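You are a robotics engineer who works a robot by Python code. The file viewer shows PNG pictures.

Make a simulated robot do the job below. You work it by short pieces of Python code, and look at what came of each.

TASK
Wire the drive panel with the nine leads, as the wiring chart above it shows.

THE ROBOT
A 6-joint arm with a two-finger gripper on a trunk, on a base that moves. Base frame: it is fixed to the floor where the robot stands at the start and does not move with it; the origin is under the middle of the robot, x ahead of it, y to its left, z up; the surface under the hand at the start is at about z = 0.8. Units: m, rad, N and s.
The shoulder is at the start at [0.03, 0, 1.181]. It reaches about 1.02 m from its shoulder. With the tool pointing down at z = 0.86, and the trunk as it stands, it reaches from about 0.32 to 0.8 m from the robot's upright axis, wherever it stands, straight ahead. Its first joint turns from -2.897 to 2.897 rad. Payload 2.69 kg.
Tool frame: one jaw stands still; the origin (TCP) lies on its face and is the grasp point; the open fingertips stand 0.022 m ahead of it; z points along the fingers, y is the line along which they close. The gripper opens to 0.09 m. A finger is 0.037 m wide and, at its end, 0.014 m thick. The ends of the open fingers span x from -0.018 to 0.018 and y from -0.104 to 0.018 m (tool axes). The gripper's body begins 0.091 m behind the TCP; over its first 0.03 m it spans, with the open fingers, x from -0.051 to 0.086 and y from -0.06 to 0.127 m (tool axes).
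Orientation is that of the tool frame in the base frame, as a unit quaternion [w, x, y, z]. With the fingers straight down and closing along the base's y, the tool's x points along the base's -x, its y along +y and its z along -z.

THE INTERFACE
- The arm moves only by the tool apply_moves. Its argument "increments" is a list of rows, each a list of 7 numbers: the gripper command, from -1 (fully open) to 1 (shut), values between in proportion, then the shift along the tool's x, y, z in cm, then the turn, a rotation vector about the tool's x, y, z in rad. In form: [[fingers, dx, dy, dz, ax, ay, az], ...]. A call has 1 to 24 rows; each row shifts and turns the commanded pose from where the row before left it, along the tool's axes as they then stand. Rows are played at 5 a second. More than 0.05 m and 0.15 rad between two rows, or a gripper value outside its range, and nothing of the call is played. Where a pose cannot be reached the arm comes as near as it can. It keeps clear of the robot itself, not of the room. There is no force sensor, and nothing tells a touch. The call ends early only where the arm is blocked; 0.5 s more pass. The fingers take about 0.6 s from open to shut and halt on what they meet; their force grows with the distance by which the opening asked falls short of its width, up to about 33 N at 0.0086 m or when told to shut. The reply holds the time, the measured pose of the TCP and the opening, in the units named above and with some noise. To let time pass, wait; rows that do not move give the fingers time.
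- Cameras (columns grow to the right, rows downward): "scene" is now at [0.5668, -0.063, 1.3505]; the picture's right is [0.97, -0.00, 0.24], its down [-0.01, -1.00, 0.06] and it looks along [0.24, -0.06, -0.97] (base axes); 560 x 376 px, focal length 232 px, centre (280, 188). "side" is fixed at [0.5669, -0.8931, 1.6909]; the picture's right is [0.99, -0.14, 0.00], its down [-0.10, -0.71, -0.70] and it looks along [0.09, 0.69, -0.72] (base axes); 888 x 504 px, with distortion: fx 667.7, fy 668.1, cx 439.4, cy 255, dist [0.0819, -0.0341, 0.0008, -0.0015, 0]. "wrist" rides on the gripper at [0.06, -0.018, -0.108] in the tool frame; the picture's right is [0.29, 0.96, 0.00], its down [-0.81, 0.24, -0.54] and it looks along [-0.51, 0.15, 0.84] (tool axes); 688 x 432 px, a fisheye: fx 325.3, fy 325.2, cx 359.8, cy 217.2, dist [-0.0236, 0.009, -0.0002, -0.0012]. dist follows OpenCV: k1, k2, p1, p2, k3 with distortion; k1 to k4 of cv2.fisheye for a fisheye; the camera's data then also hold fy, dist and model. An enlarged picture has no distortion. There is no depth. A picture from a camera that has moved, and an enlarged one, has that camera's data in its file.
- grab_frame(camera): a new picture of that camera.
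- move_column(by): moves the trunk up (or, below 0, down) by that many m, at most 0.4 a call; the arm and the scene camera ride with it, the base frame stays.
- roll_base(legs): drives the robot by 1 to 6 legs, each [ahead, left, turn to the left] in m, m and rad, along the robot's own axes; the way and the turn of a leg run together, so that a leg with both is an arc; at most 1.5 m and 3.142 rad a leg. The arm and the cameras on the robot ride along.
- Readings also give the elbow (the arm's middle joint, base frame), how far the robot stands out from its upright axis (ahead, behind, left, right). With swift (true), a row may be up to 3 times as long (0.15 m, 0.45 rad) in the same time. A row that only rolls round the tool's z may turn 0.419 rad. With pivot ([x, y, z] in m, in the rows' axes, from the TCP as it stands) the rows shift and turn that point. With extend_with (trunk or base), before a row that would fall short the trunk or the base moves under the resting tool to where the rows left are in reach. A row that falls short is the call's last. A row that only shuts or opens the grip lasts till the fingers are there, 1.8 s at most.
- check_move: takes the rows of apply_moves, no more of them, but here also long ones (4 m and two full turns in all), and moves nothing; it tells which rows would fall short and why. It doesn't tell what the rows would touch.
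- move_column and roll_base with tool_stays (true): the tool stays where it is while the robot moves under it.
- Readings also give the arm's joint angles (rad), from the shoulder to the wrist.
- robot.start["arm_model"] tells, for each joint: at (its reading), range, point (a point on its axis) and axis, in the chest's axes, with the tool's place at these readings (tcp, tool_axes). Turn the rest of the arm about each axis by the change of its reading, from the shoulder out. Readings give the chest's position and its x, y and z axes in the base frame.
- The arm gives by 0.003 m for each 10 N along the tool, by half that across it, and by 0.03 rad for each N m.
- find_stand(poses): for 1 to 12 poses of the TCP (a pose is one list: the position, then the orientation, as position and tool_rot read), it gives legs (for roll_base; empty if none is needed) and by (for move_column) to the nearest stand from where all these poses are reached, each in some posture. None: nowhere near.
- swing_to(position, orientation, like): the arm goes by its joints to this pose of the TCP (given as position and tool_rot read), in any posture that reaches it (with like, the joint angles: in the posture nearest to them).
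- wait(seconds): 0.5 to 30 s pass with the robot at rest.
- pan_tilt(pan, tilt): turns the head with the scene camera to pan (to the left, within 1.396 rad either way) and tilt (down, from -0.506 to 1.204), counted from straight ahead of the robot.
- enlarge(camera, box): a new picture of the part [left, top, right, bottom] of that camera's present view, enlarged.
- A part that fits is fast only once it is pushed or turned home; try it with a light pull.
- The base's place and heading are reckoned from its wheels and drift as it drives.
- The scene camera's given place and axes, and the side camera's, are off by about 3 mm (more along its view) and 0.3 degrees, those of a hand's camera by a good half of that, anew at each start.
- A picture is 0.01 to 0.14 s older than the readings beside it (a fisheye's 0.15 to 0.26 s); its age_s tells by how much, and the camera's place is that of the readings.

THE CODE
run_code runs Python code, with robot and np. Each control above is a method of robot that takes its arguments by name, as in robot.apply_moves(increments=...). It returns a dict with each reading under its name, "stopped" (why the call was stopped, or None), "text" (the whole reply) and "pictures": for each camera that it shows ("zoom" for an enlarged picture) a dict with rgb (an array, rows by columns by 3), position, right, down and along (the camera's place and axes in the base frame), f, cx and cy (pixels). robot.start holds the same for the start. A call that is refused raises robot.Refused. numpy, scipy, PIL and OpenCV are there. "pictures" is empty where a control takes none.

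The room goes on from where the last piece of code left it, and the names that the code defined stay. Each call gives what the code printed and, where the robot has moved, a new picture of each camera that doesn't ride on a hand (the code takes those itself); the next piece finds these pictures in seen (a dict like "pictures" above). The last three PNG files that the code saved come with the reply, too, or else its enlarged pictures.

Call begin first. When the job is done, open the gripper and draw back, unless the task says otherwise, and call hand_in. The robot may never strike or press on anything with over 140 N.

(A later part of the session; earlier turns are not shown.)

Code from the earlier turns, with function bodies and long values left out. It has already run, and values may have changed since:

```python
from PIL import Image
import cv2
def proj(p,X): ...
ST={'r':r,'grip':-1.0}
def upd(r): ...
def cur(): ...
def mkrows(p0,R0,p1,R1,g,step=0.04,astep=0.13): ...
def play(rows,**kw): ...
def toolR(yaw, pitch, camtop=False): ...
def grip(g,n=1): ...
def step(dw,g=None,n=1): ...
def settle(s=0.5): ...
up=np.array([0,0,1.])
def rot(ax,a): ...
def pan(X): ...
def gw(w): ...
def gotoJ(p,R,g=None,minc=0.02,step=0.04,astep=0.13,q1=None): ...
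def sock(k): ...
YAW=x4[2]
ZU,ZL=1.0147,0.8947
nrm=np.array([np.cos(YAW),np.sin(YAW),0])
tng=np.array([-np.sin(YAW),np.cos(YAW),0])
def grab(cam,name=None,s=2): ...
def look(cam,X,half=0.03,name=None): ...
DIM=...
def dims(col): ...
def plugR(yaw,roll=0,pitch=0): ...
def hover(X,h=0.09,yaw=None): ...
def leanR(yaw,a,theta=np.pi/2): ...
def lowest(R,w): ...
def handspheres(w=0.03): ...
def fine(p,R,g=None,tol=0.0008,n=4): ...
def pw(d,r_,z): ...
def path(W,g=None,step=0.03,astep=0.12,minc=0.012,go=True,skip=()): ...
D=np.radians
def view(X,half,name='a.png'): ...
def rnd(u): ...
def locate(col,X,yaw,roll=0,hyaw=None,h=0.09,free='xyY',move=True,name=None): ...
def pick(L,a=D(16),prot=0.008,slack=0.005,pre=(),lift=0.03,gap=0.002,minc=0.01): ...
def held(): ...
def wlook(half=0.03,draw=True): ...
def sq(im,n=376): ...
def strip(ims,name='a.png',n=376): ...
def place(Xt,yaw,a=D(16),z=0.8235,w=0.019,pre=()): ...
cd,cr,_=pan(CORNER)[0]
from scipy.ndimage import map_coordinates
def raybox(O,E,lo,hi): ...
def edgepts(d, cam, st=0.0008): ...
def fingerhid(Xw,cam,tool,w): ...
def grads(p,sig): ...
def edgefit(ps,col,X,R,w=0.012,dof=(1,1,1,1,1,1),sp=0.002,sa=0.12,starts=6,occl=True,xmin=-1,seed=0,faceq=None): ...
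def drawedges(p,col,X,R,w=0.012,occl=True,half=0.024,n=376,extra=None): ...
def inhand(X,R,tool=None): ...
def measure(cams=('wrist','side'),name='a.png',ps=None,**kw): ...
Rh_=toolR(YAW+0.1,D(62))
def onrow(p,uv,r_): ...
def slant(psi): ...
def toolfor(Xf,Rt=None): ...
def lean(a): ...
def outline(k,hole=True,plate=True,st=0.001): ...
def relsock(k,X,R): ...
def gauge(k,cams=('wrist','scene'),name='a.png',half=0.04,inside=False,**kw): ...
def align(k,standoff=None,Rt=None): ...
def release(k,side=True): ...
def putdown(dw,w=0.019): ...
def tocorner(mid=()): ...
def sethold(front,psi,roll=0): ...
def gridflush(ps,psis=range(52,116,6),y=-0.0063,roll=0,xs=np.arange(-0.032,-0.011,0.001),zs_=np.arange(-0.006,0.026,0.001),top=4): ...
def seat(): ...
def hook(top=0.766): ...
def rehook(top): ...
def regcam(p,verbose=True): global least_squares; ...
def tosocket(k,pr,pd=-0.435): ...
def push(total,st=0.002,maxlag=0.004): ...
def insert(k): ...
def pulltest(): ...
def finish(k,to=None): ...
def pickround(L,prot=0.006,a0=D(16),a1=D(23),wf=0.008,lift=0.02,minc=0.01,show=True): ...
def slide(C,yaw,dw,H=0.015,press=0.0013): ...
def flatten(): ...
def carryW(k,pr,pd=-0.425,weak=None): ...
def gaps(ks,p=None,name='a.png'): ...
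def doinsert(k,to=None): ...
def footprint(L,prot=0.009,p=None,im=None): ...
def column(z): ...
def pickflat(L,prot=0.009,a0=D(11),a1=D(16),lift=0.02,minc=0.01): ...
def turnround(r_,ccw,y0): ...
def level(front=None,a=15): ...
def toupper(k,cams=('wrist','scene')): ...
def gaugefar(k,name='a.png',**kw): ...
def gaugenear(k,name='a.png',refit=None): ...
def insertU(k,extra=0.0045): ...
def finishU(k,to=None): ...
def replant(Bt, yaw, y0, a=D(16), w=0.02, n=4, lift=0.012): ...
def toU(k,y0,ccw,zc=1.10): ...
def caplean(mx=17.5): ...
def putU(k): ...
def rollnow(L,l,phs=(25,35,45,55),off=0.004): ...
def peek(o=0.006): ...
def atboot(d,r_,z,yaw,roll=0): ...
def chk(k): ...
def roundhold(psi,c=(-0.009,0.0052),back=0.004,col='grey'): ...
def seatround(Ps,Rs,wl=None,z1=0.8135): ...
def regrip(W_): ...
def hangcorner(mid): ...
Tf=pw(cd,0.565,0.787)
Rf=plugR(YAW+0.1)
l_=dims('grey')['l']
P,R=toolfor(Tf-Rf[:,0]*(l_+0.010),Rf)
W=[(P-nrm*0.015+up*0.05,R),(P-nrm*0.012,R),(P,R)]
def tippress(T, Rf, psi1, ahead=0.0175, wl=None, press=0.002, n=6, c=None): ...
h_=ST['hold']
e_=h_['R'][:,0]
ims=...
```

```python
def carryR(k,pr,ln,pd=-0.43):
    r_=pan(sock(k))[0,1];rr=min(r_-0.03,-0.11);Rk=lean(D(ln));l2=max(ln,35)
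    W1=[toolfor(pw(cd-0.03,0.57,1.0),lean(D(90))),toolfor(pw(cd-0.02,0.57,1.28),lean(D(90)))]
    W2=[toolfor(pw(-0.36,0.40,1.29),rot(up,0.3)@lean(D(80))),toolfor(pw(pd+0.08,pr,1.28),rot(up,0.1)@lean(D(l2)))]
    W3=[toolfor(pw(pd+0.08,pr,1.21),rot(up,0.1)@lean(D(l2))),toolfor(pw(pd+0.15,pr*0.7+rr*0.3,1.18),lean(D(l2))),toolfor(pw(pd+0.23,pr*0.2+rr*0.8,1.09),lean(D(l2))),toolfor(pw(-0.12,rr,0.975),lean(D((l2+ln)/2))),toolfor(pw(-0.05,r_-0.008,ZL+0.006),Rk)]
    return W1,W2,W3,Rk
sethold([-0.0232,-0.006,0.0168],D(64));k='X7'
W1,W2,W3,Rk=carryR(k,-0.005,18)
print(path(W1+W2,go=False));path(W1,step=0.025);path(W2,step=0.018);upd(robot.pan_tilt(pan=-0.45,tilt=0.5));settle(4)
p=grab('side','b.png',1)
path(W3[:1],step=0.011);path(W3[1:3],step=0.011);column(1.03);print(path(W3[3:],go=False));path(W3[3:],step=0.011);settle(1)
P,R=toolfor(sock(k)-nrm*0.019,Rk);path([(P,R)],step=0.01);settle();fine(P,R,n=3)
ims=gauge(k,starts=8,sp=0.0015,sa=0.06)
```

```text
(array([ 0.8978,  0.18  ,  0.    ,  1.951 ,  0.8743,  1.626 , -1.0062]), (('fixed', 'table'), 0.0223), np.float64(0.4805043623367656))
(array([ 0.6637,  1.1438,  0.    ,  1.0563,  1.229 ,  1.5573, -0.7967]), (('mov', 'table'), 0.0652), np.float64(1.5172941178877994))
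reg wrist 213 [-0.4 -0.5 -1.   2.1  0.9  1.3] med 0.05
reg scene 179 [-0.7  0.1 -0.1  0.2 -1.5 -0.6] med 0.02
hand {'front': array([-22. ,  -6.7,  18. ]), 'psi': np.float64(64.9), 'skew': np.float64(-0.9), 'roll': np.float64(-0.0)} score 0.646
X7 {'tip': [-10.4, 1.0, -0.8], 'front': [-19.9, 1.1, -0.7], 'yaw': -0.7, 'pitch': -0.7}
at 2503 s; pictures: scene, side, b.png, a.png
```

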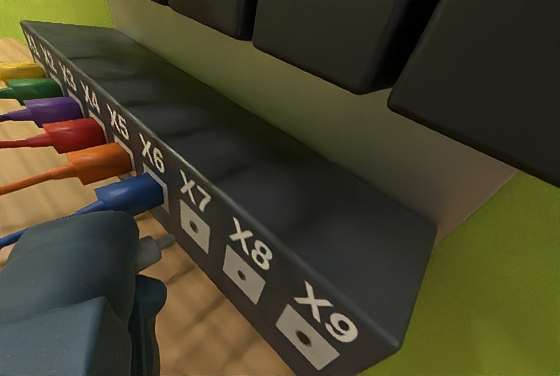

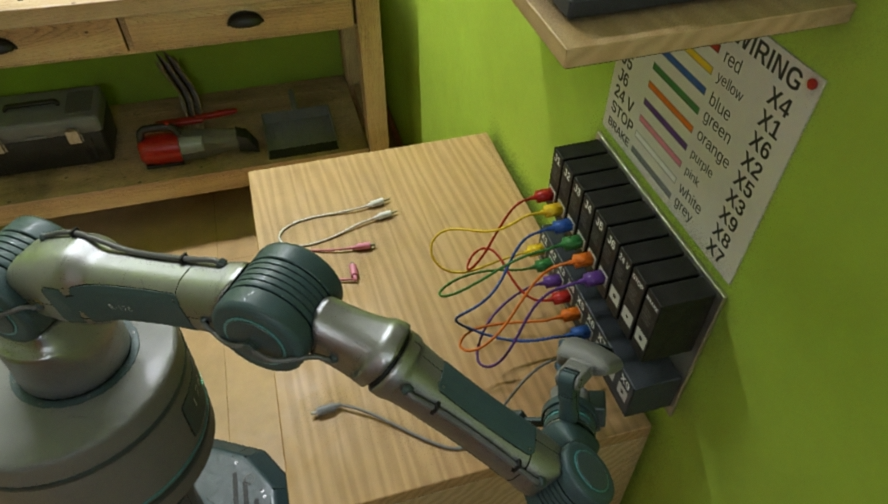

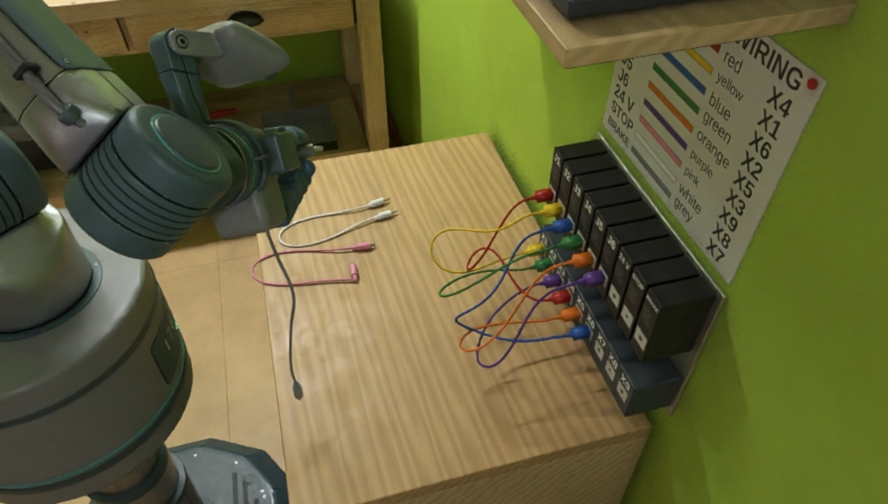

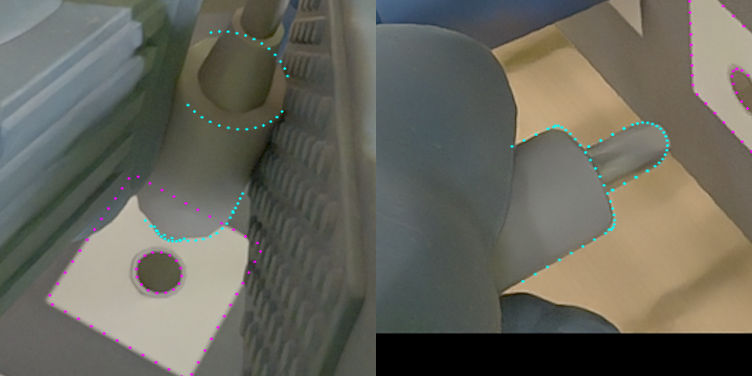

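```python
align(k,0.004);ims=gauge(k,name=None,starts=4,sp=0.001,sa=0.03);ims2=insert(k);strip(ims+ims2,n=300)
```

```text
reg wrist 207 [-0.5 -0.  -1.   1.6  0.9  1. ] med 0.05
reg scene 151 [-0.7  0.  -0.2 -0.1 -1.7 -0. ] med 0.02
hand {'front': array([-21.9,  -6.5,  17.8]), 'psi': np.float64(65.6), 'skew': np.float64(-0.5), 'roll': np.float64(-0.0)} score 0.642
X7 {'tip': [-3.7, -0.2, -0.6], 'front': [-13.2, -0.1, -0.7], 'yaw': -0.7, 'pitch': 0.5}
-0.1>-0.1 1.9>0.4 3.8>3.1 5.7>2.7 | lat 0.2 z -0.5 open 0.011
7.4>4.6 9.0>4.6 10.7>6.0 12.3>8.5 14.0>8.5 | lat -1.5 z -0.2 open 0.011
reg wrist 212 [ 0.  -0.9 -0.6  2.   1.   0.8] med 0.05
reg scene 65 [-0.5 -0.1 -0.3  0.2 -1.8 -0.7] med 0.02
hand {'front': array([-22.3,  -5.9,  19.4]), 'psi': np.float64(63.6), 'skew': np.float64(-3.2), 'roll': np.float64(-0.1)} score 0.616
X7 {'tip': [9.5, 0.2, -0.6], 'front': [0.1, 0.0, -0.0], 'yaw': 1.3, 'pitch': -3.3}
at 2516 s; pictures: scene, side, a.png
```

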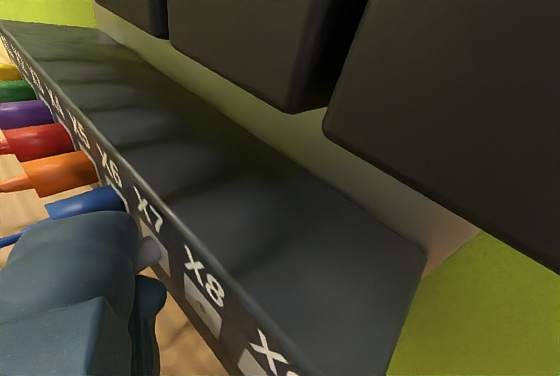

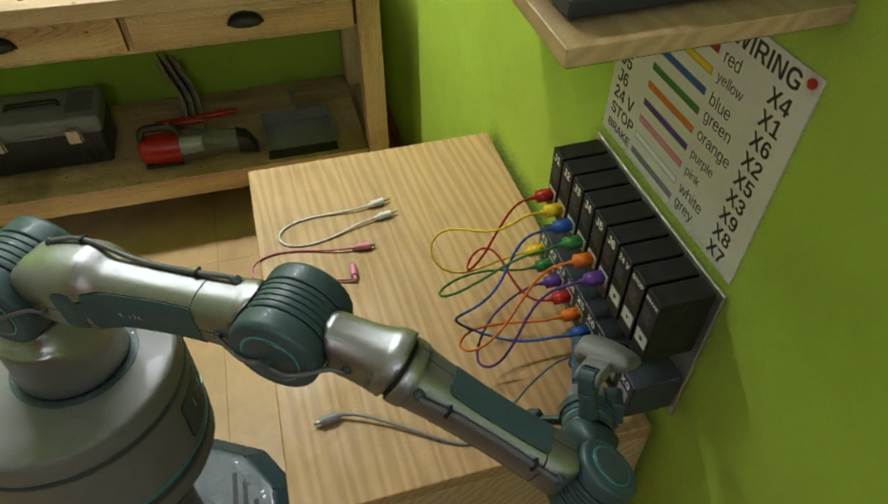

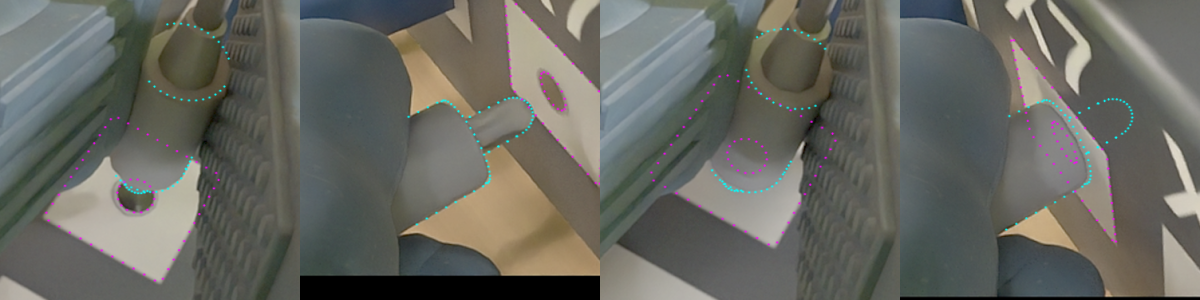

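```python
def finishR(k,to=None):
    if pulltest()>0.0012: print('LOOSE?');return False
    release(k);P,Q=cur();step(-nrm*0.03+up*0.05,n=3);step([0,0,0.07],n=3);upd(robot.pan_tilt(pan=0,tilt=0));column(1.10)
    gotoJ(pw(-0.32,-0.10,1.10) if to is None else to,toolR(YAW,np.pi/2),0.5);settle();return True
ok=finishR(k);print(ok)
if ok:
    ims=gaps(['X6','X7']);p=grab('scene','b.png')
```

```text
12.1>8.5 10.2>8.5 8.2>8.6 6.3>8.4 | lat -1.2 z -0.4 open 0.011
8.9>8.4 11.5>8.5 | lat -1.3 z -0.2 open 0.011
8.8>8.4 | lat -1.2 z -0.3 open 0.011
give 0.2
True
depth of shoulder (mm) {'X6': -0.1, 'X7': 0.1}
at 2536 s; pictures: scene, side, a.png, b.png
```

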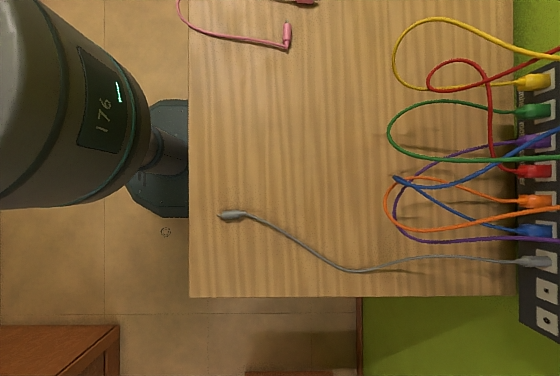

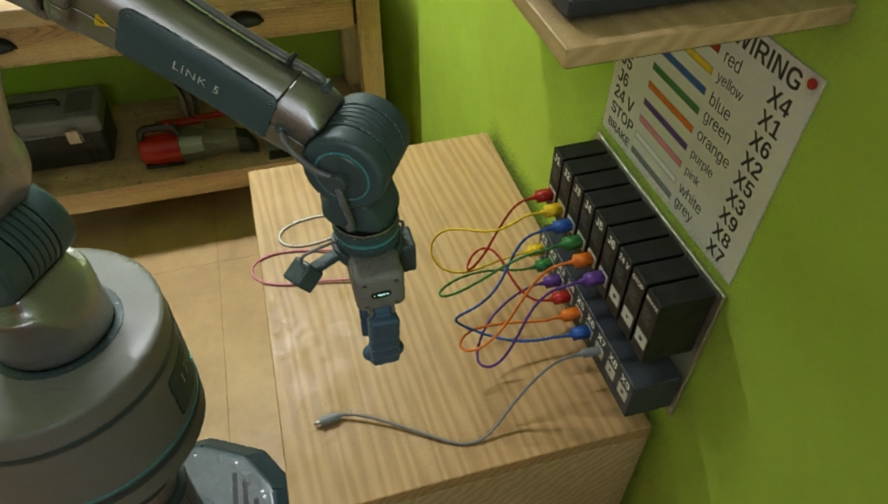

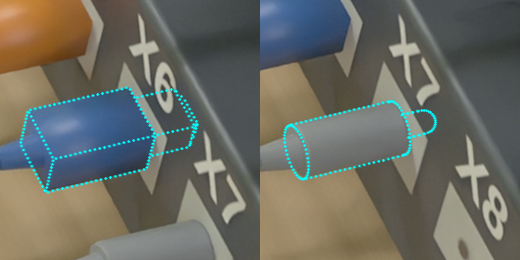

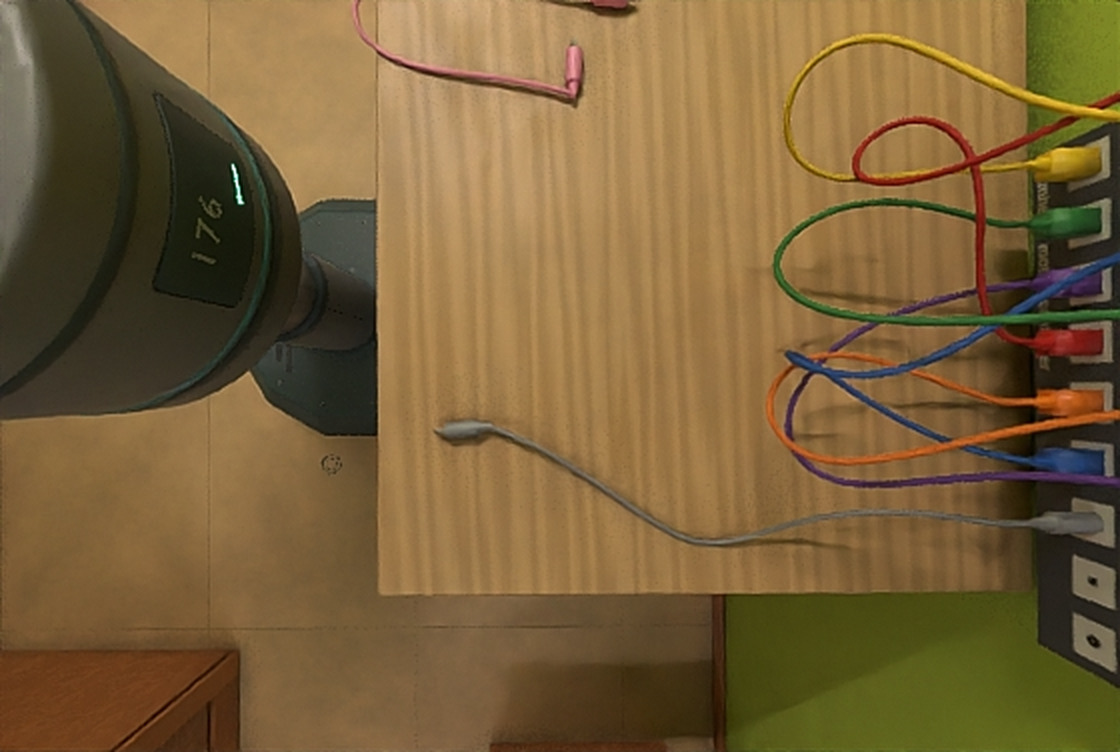

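```python
gotoJ(pw(-0.33,0.2,1.08),toolR(YAW,np.pi/2))
hover(pw(-0.25,0.61,0.8),0.07,YAW)
def edge_at(pts,axis):
    p=look('scene',np.mean(pts,0),0.04);g=cv2.GaussianBlur(p['rgb'].astype(np.float32),(0,0),1);out=[]
    for X in pts:
        o=np.arange(-0.008,0.008,0.0002);uv=proj(p,[X+axis*a for a in o]);v=np.array([map_coordinates(g[...,c],[uv[:,1]-.5,uv[:,0]-.5],order=1) for c in range(3)]);out.append(round(float(o[np.argmax(np.linalg.norm(np.gradient(v,axis=1),axis=0))]*1000),1))
    print('edge offset mm',out);im=p['rgb'].copy();cv2.polylines(im,[proj(p,pts[:2]).astype(np.int32)],False,(0,255,255),1);return im
im=edge_at([pw(d_,cr,0.8) for d_ in(-0.27,-0.26,-0.24,-0.23)],tng)
Lw=locate('white',pw(-0.21,0.43,0.8),0.4,hyaw=YAW,h=0.08);Image.fromarray(np.hstack([im,footprint(Lw,0.008)])).save('a.png')
```

```text
edge offset mm [-2.6, -0.0, -0.2, -0.0]
white {'x': 0.5925, 'y': 0.1259, 'z': 0.806, 'Y': 0.3125, 'r': 0.0, 'p': 0.0, 'rms': 0.0866} [-0.2156  0.4352  0.806 ]
at 2545 s; pictures: scene, side, a.png
```

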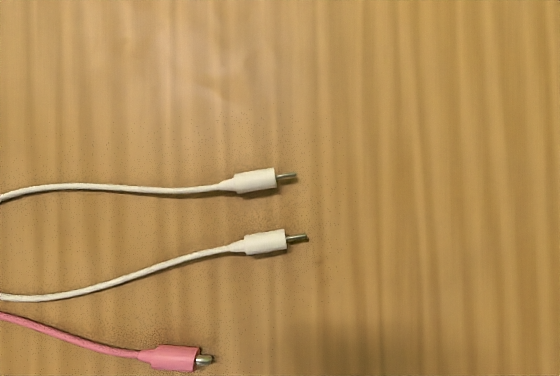

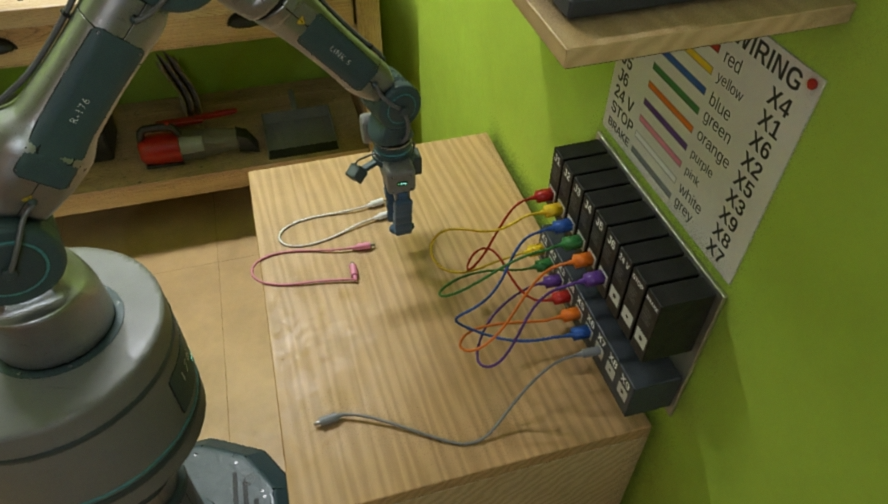

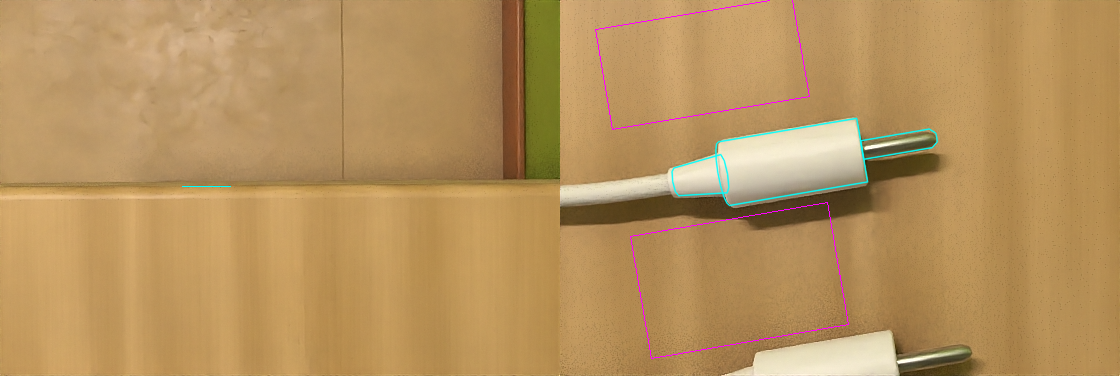

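```python
ims=pickround(Lw,prot=0.007,wf=0.0068,lift=0.005);strip(ims+[view(held()[0],0.03,None)['rgb']]);print(ST['r']['joint angles'],cur()[0])
```

```text
err [0.0013 0.0005 0.001 ] [0.0013 0.0012 0.0006] opening 0.0096 0.0096 0.0096
[-0.349, 0.815, 0.0, 1.796, 0.756, 0.593, -0.476] [0.5696 0.1194 0.8232]
at 2559 s; pictures: scene, side, a.png
```

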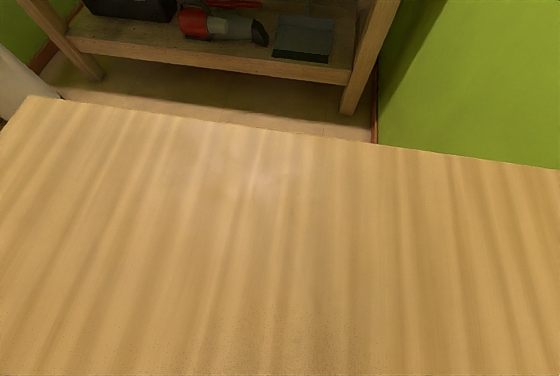

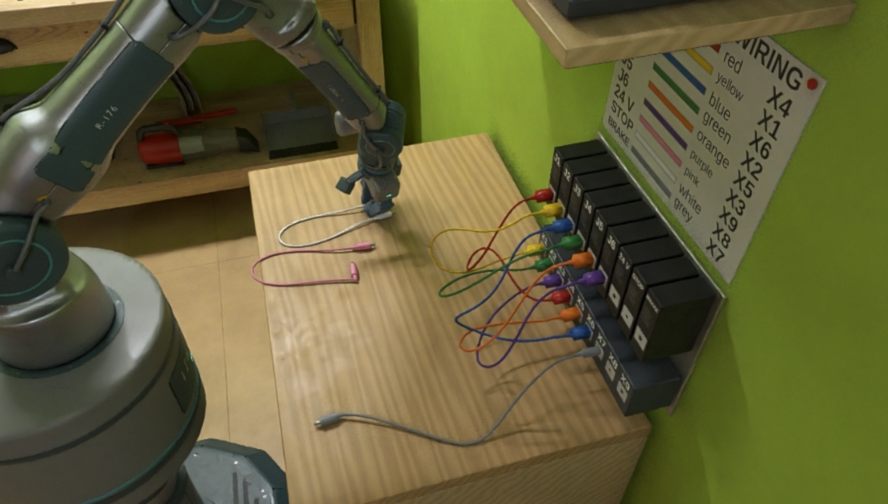

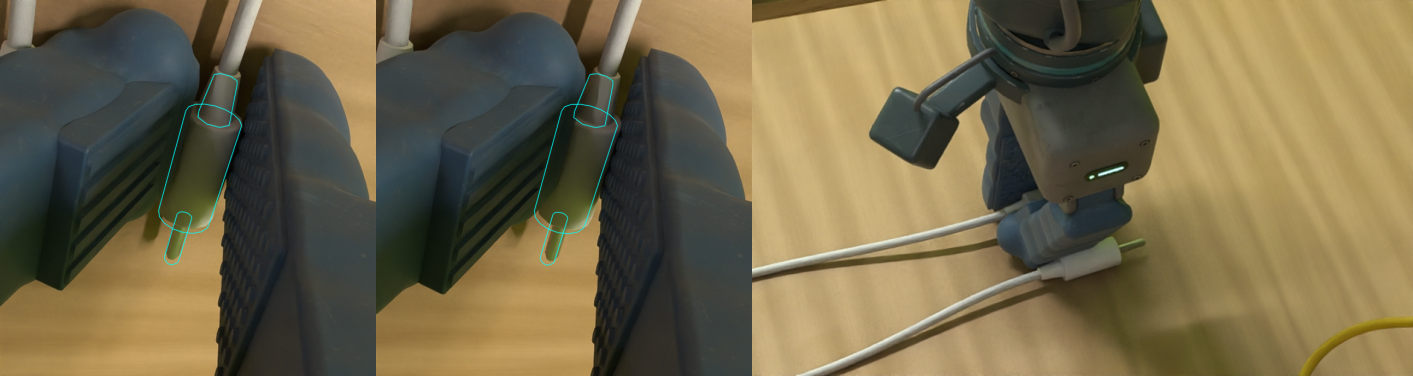

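```python
def edgegrip(Ps,Rs):
    W_=dims(ST['hold']['col'])['W'];Ps=np.array([Ps[0],Ps[1],0.8275])
    path([(Ps,Rs)],step=0.006,minc=-0.01);settle();e=fine(Ps,Rs,n=4,tol=0.0005)
    step([0,0,0.8205-cur()[0][2]],n=3);settle();e=(cur()[0]-Ps)@Rs[:,1]
    if abs(e)>0.001: step(-Rs[:,1]*e*0.8);settle()
    step([0,0,0.8183-cur()[0][2]],n=2);settle();print('rest',np.round((cur()[0]-Ps)@Rs[:,:2]*1000,1),cur()[0][2],ST['r']['opening'])
    ims=[regrip(W_)];sethold([ST['hold']['X'][0],-W_/2+0.0004,0.007],D(90));upd(robot.pan_tilt(pan=-0.45,tilt=0.55))
    return ims+gridflush([look(c,held()[0],0.03) for c in('wrist','scene')],psis=range(78,104,6),top=3,y=-W_/2+0.0003,xs=np.arange(-0.036,-0.016,0.001))
Rs=toolR(YAW,np.pi/2);Ps=pw(-0.275,cr+0.0022,0.84)
W=[(pw(-0.245,0.46,0.832),leanR(0.3,D(18))),(pw(-0.265,0.56,0.833),leanR(YAW+0.1,D(8))),(Ps-[0,0,0.004],Rs)]
print(path(W,go=False));path(W,step=0.008,astep=0.07,minc=0.002);settle();print(ST['r']['opening'])
if ST['r']['opening']>0.0083: strip(edgegrip(Ps,Rs))
```

```text
(array([-0.7785,  0.9451,  0.    ,  1.3845,  0.0014,  0.8101,  0.772 ]), (('fixed', 'table'), 0.007), np.float64(0.5636668688729957))
0.0096
rest [-1.6 -0.3] 0.8191 0.0096
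z 0.8174 0.8137 0.8137 opening 0.0117 0.0117 0.0114
in hand {'front': array([-25.2,  -5. ,   7.4]), 'psi': np.float64(88.5), 'skew': np.float64(-0.2), 'roll': np.float64(-0.0)} score 0.555
at 2580 s; pictures: scene, side, a.png
```

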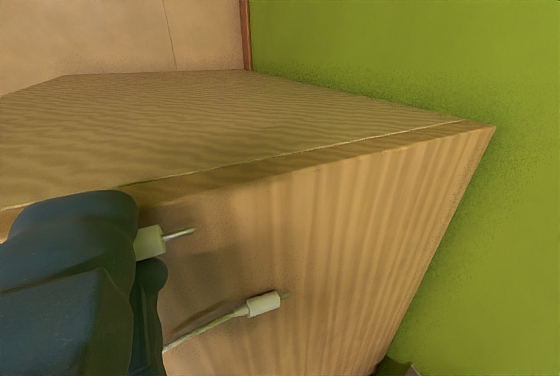

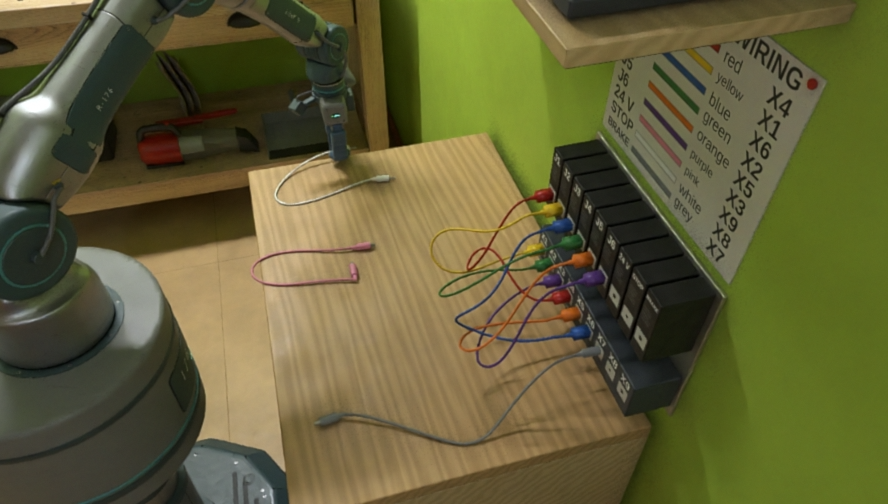

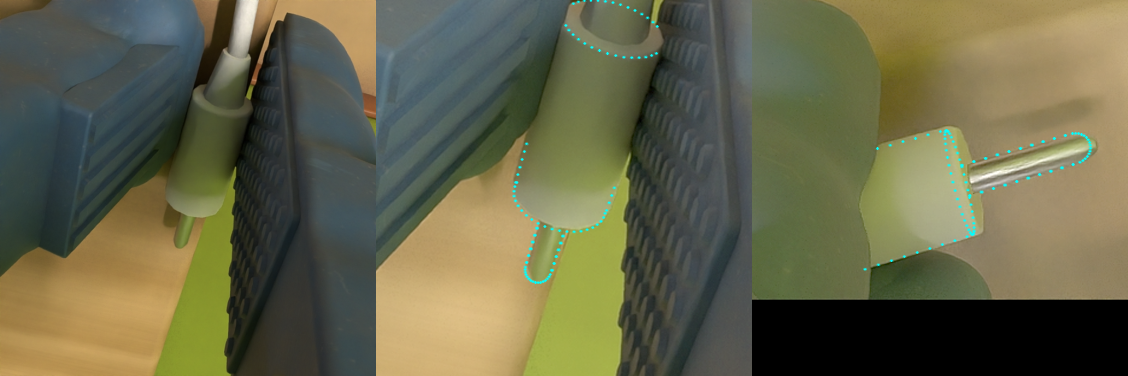

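```python
DIM['white'].update(W=0.0125,w=0.0031);DIM['grey']['W']=0.0127;DIM['pink']['W']=0.0127
column(1.18)
hangcorner([(pw(-0.31,0.57,1.0),leanR(YAW+0.2,0,D(80))),(pw(-0.34,0.52,1.29),leanR(YAW+0.4,0,D(55)))])
def hookR(psi1,extra=0.003):
    d=dims(ST['hold']['col']);H=ST['hold'];y=-d['W']/2+0.0003
    P0=pw(cd-0.055,0.56,0.755)
    path([(pw(cd-0.06,0.60,0.85),toolR(YAW,D(72))),(pw(cd-0.055,0.56,0.80),Rh_),(P0,Rh_)],step=0.012);settle();fine(P0,Rh_,n=3)
    ims=gridflush([look(c,held()[0],0.03) for c in('wrist','scene')],psis=range(66,100,6),top=2,y=y,xs=np.arange(-0.036,-0.016,0.001))
    X,R=held();e=H['R'][:,0];a0=(-0.009-H['X'][0])/-e[0];c=H['X']-a0*e;P,Q=cur();cw=P+Q@c;tip=X+R[:,0]*d['l']
    dz=0.7725-0.003-(tip[2]+d['w']/2);step([0,0,dz]);settle();z0=(cur()[0]+Q@c)[2]
    reach=a0+0.003;step(nrm*(cd-reach-pan(cur()[0]+Q@c)[0,0]),n=6);settle();print('in',np.round((pan(cur()[0]+Q@c)[0]-[cd,0.56,0.7725])*1000,1),'a0',round(a0,4))
    zt=0.7725-d['w']/2+reach*np.tan(D(62)-psi1)+extra
    grip(gw(0.008),2);step([0,0,zt-(z0+(cur()[0]+Q@c)[2])/2],n=8);settle();print('up',np.round((pan(cur()[0]+Q@c)[0]-[cd,0.56,0.7725])*1000,1),'aim',round((zt-0.7725)*1000,1),ST['r']['opening'])
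    grip(1,1);step([0,0,-0.005]);step(-nrm*0.03,n=3);sethold([c[0]-a0*np.sin(psi1),y,c[2]+a0*np.cos(psi1)],psi1);step([0,0,0.05],n=3);settle()
    return ims[1:]+gridflush([look(c_,held()[0],0.03) for c_ in('wrist','scene')],psis=range(48,84,5),top=3,y=y,xs=np.arange(-0.034,-0.014,0.001))
ims=hookR(D(60));strip(ims);print(ST['r']['opening'])
```

```text
(array([-1.3711,  0.1111,  0.    ,  1.8241, -0.565 ,  1.152 ,  1.5872]), (('fixed', 'table'), 0.03), np.float64(0.6001046850078605))
Traceback (most recent call last):
  File "code203", line 16, in <module>
    ims=hookR(D(60));strip(ims);print(ST['r']['opening'])
  File "code203", line 7, in hookR
    path([(pw(cd-0.06,0.60,0.85),toolR(YAW,D(72))),(pw(cd-0.055,0.56,0.80),Rh_),(P0,Rh_)],step=0.012);settle();fine(P0,Rh_,n=3)
    ~~~~^^^^^^^^^^^^^^^^^^^^^^^^^^^^^^^^^^^^^^^^^^^^^^^^^^^^^^^^^^^^^^^^^^^^^^^^^^^^^^^^^^^^^^^^^^^^^
  File "code39", line 10, in path
    if e>0.001 or np.abs(q2-q).max()>0.7: raise Exception(f'path fails near {pan(Pi)} q {q2} e {e:.4f}')
                                          ^^^^^^^^^^^^^^^^^^^^^^^^^^^^^^^^^^^^^^^^^^^^^^^^^^^^^^^^^^^^^^
Exception: path fails near [[-0.5224  0.56    0.8   ]] q [-1.3056  0.9463  0.      2.1429 -1.8143  0.4671  3.002 ] e 0.0063
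at 2602 s; pictures: scene, side
```

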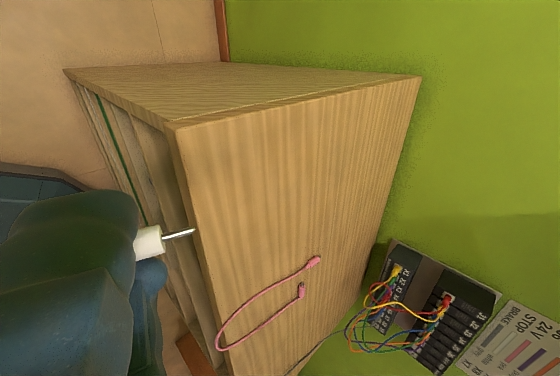

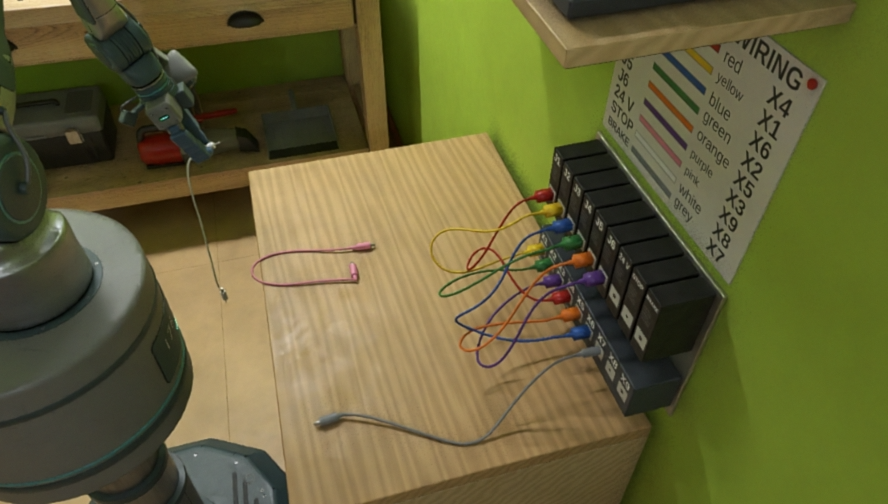

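```python
column(1.11);Rh_=toolR(YAW+0.14,D(62))
print(path([(pw(cd-0.06,0.60,0.85),toolR(YAW,D(72))),(pw(cd-0.055,0.56,0.80),Rh_),(pw(cd-0.055,0.56,0.75),Rh_),(pw(cd-0.025,0.56,0.76),Rh_)],go=False))
ims=hookR(D(60));strip(ims);print(ST['r']['opening'])
```

```text
Traceback (most recent call last):
  File "code204", line 2, in <module>
    print(path([(pw(cd-0.06,0.60,0.85),toolR(YAW,D(72))),(pw(cd-0.055,0.56,0.80),Rh_),(pw(cd-0.055,0.56,0.75),Rh_),(pw(cd-0.025,0.56,0.76),Rh_)],go=False))
          ~~~~^^^^^^^^^^^^^^^^^^^^^^^^^^^^^^^^^^^^^^^^^^^^^^^^^^^^^^^^^^^^^^^^^^^^^^^^^^^^^^^^^^^^^^^^^^^^^^^^^^^^^^^^^^^^^^^^^^^^^^^^^^^^^^^^^^^^^^^^^^^^
  File "code39", line 10, in path
    if e>0.001 or np.abs(q2-q).max()>0.7: raise Exception(f'path fails near {pan(Pi)} q {q2} e {e:.4f}')
                                          ^^^^^^^^^^^^^^^^^^^^^^^^^^^^^^^^^^^^^^^^^^^^^^^^^^^^^^^^^^^^^^
Exception: path fails near [[-0.5224  0.56    0.75  ]] q [-1.3001  0.9002  0.      2.1793 -1.8612  0.4634  3.002 ] e 0.0033
at 2609 s; pictures: scene, side
```

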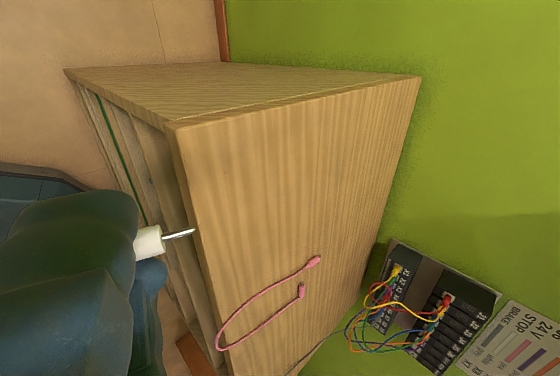

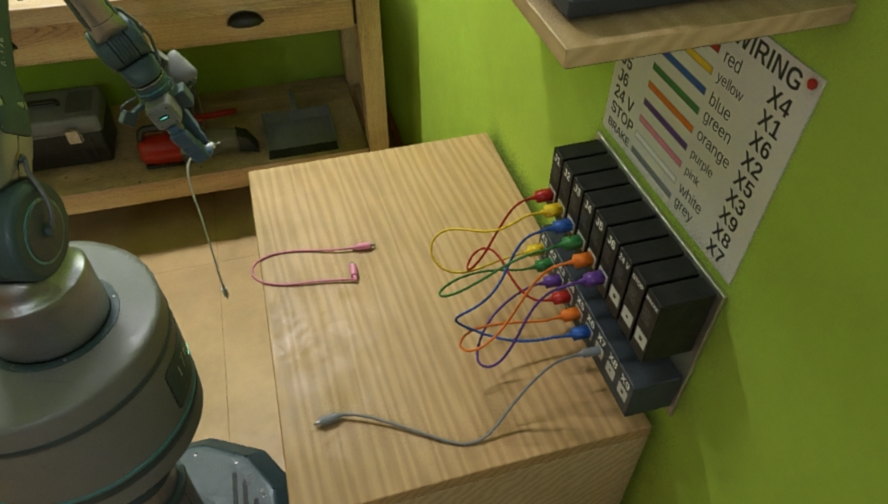

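```python
column(1.03)
print(path([(pw(cd-0.06,0.60,0.85),toolR(YAW,D(72))),(pw(cd-0.055,0.56,0.80),Rh_),(pw(cd-0.055,0.56,0.75),Rh_),(pw(cd-0.025,0.56,0.76),Rh_)],go=False))
ims=hookR(D(60));strip(ims);print(ST['r']['opening'])
```

```text
(array([-1.2316,  0.6698,  0.    ,  2.2317, -1.5816,  0.4259,  2.6164]), (('fixed', 'table'), -0.001), np.float64(0.4258613562992726))
in hand {'front': array([-25.7,  -5.5,   6.3]), 'psi': np.float64(89.9), 'skew': np.float64(-0.7), 'roll': np.float64(-0.0)} score 0.642
in [-20.4  -3.6 -18. ] a0 0.0167
up [-19.6  -4.2   1.2] aim 2.1 0.0118
in hand {'front': array([-23.3,  -6.1,  16.6]), 'psi': np.float64(61.4), 'skew': np.float64(-2.3), 'roll': np.float64(0.1)} score 0.664
0.0111
at 2630 s; pictures: scene, side, a.png
```

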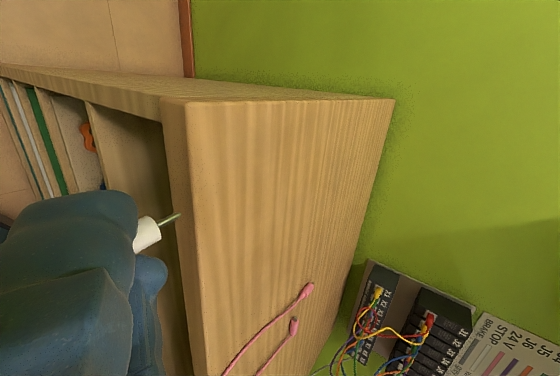

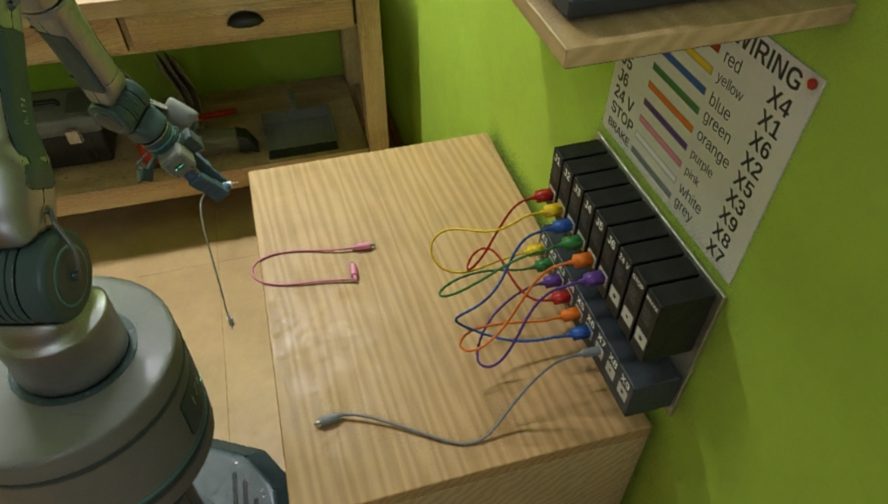

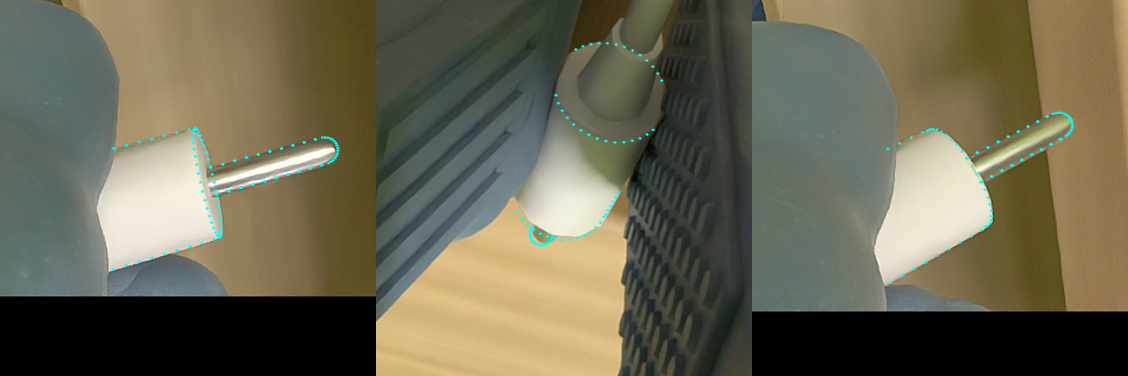

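```python
DIM['white']['w']=0.0028
def carryR(k,pr,ln,pd=-0.43,dr=-0.015):
    r_=pan(sock(k))[0,1];rr=r_+dr;Rk=lean(D(ln));l2=max(ln,35)
    W1=[toolfor(pw(cd-0.03,0.57,1.0),lean(D(90))),toolfor(pw(cd-0.02,0.57,1.28),lean(D(90)))]
    W2=[toolfor(pw(-0.36,0.40,1.29),rot(up,0.3)@lean(D(80))),toolfor(pw(pd+0.08,pr,1.28),rot(up,0.1)@lean(D(l2)))]
    W3=[toolfor(pw(pd+0.08,pr,1.21),rot(up,0.1)@lean(D(l2))),toolfor(pw(pd+0.16,pr*0.7+rr*0.3,1.18),lean(D(l2))),toolfor(pw(pd+0.25,pr*0.2+rr*0.8,1.09),lean(D(l2))),toolfor(pw(-0.10,rr,0.975),lean(D((l2+ln)/2))),toolfor(pw(-0.05,r_-0.006,ZL+0.006),Rk)]
    return W1,W2,W3,Rk
def bring(k,pr,ln,**kw):
    W1,W2,W3,Rk=carryR(k,pr,ln,**kw);l_=dims(ST['hold']['col'])['l']
    path(W1[:1],step=0.025);column(1.18)
    print(path(W1[1:]+W2,go=False));path(W1[1:],step=0.025);path(W2,step=0.018);upd(robot.pan_tilt(pan=-0.45,tilt=0.5));settle(4)
    path(W3[:1],step=0.011);path(W3[1:3],step=0.011);column(1.04);print(path(W3[3:],go=False));path(W3[3:],step=0.011);settle(1)
    P,R=toolfor(sock(k)-nrm*(l_+0.009),Rk);path([(P,R)],step=0.01);settle();fine(P,R,n=3)
    return gauge(k,starts=8,sp=0.0015,sa=0.06)
k='X8';flatten();ims=bring(k,0.035,28)
```

```text
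(array([ 0.8491,  0.0884,  0.    ,  2.0659,  0.9394,  1.5541, -0.9986]), (('fixed', 'table'), 0.2086), np.float64(0.634755311593913))
(array([ 0.6859,  1.1096,  0.    ,  1.0635,  1.1435,  1.439 , -0.8535]), (('heel', 'table'), 0.0722), np.float64(1.4372912783223812))
reg wrist 153 [-0.3 -0.1 -0.4  2.8  2.2  0.1] med 0.03
reg scene 204 [-0.7 -0.1 -0.3  1.1 -1.8 -0.4] med 0.02
hand {'front': array([-21.5,  -6.6,  18.2]), 'psi': np.float64(61.4), 'skew': np.float64(-0.8), 'roll': np.float64(0.0)} score 0.635
X8 {'tip': [-9.6, -0.6, -2.5], 'front': [-23.6, -0.5, -2.3], 'yaw': -0.6, 'pitch': -0.8}
at 2677 s; pictures: scene, side, a.png
```

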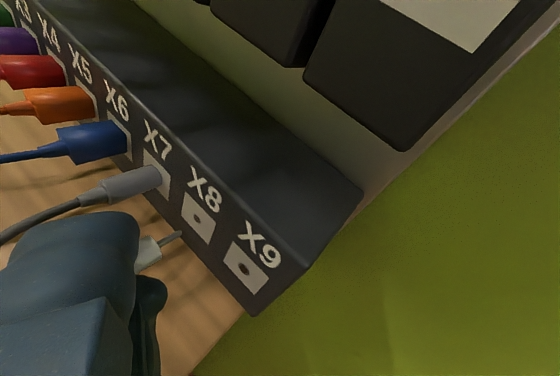

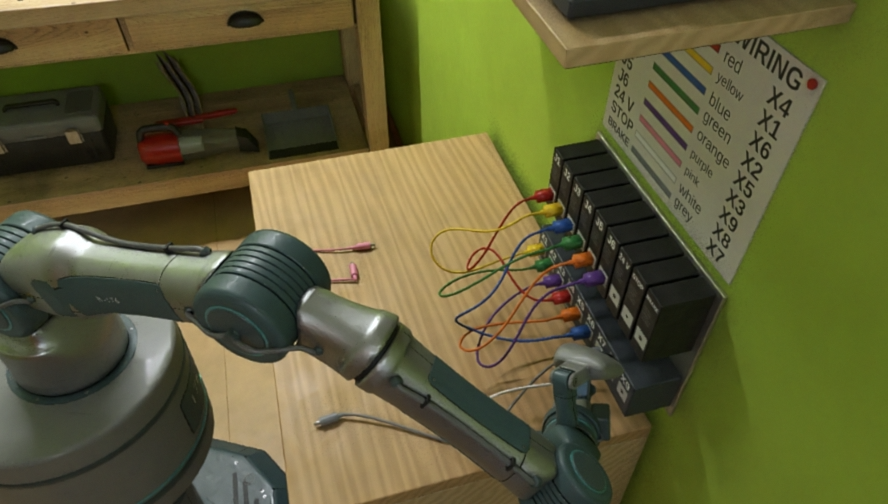

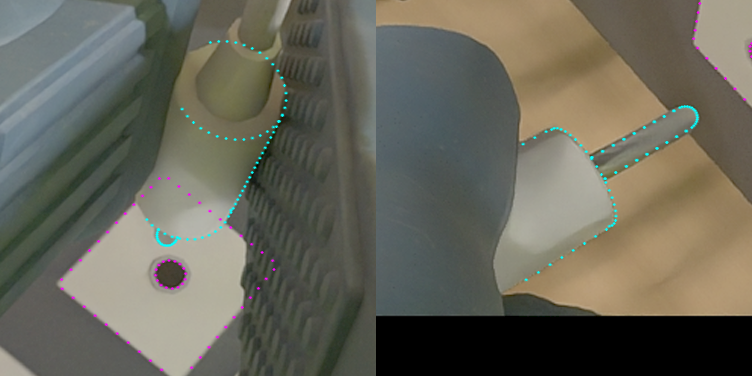

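```python
DIM['white']['w']=0.003
def insertR(k,tol=0.8):
    l=dims(ST['hold']['col'])['l'];ims=[]
    for so in(0.004,0.0022,0.0022,0.0022):
        align(k,so);ims=gauge(k,name=None,starts=3,sp=0.0008,sa=0.03);t=relsock(k,*ST['meas'])['tip']
        if so<0.003 and np.hypot(t[1],t[2])<tol: break
    if np.hypot(t[1],t[2])>1.4: strip(ims);print('not aligned');return
    ST['ref']=(cur()[0],t[0]/1000)
    push(-t[0]/1000+l*0.55,maxlag=0.0042)
    if ST['got']>0.0018: push(l+0.0045-ST['ref'][1],maxlag=0.0062)
    ims+=gauge(k,name=None,inside=True,starts=2,sp=0.001,sa=0.03);strip(ims,n=300)
insertR(k)
```

```text
reg wrist 153 [-0.7  0.8 -0.6  0.9  1.6  0.3] med 0.04
reg scene 178 [-0.6 -0.1 -0.3  0.8 -2.1 -0.6] med 0.02
hand {'front': array([-23.1,  -5.6,  17.4]), 'psi': np.float64(61.8), 'skew': np.float64(-1.2), 'roll': np.float64(0.0)} score 0.62
X8 {'tip': [-3.6, 0.4, -0.2], 'front': [-17.6, 0.5, -0.2], 'yaw': -0.3, 'pitch': 0.0}
reg wrist 127 [-0.6  0.1 -0.3  1.6  1.3  1.3] med 0.04
reg scene 163 [-0.6 -0.1 -0.4  0.7 -2.1 -0.2] med 0.02
hand {'front': array([-22.7,  -6.7,  18.8]), 'psi': np.float64(61.6), 'skew': np.float64(-0.7), 'roll': np.float64(0.0)} score 0.636
X8 {'tip': [-1.9, 0.7, 0.0], 'front': [-15.9, 0.7, -0.1], 'yaw': 0.1, 'pitch': 0.4}
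0.0>0.6 1.9>3.2 3.9>4.0 5.8>4.9 7.7>6.6 | lat -1.0 z -0.7 open 0.0111
9.5>9.9 11.3>10.4 13.1>11.1 14.9>13.8 16.7>14.1 18.5>14.1 | lat -0.6 z -0.3 open 0.0111
reg wrist 140 [-0.6 -0.2 -0.3  2.7  1.   0.1] med 0.04
reg scene 93 [-0.5 -0.1 -0.4  0.3 -2.  -0.4] med 0.03
hand {'front': array([-23.5,  -6. ,  18. ]), 'psi': np.float64(63.4), 'skew': np.float64(0.5), 'roll': np.float64(0.0)} score 0.589
X8 {'tip': [14.4, -0.5, 1.3], 'front': [0.4, -0.4, 0.8], 'yaw': -0.6, 'pitch': 2.2}
at 2690 s; pictures: scene, side, a.png
```

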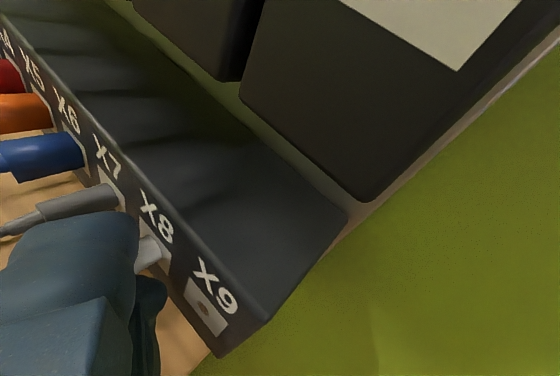

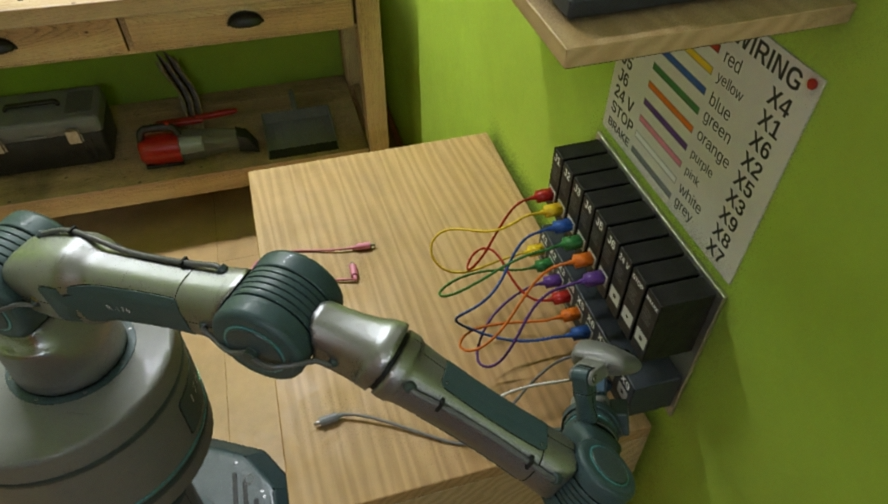

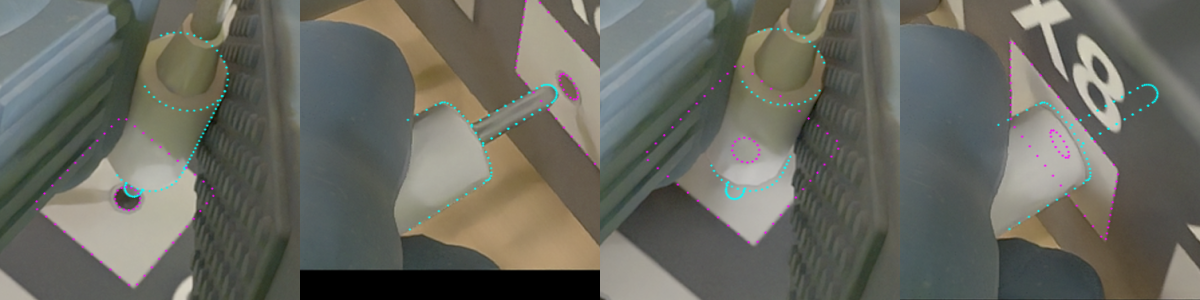

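```python
ok=finishR(k);print(ok)
if ok:
    ims=gaps(['X7','X8']);p=grab('scene','b.png')
    gotoJ(pw(-0.33,0.15,1.05),toolR(YAW,np.pi/2))
    Lk=locate('pink',pw(-0.268,0.32,0.8),YAW,hyaw=YAW,h=0.09);Image.fromarray(footprint(Lk,0.008)).save('c.png')
```

```text
16.8>14.1 15.2>14.1 13.5>14.1 11.9>14.0 | lat -0.3 z -0.5 open 0.0111
14.5>14.0 17.1>14.0 | lat -0.4 z -0.3 open 0.0111
14.4>14.0 | lat -0.3 z -0.3 open 0.0111
give 0.1
True
depth of shoulder (mm) {'X7': 0.2, 'X8': 0.1}
pink {'x': 0.5591, 'y': 0.0032, 'z': 0.8064, 'Y': 0.058, 'r': 0.0, 'p': 0.0, 'rms': 0.0731} [-0.2658  0.3183  0.8064]
at 2715 s; pictures: scene, side, a.png, b.png, c.png
```

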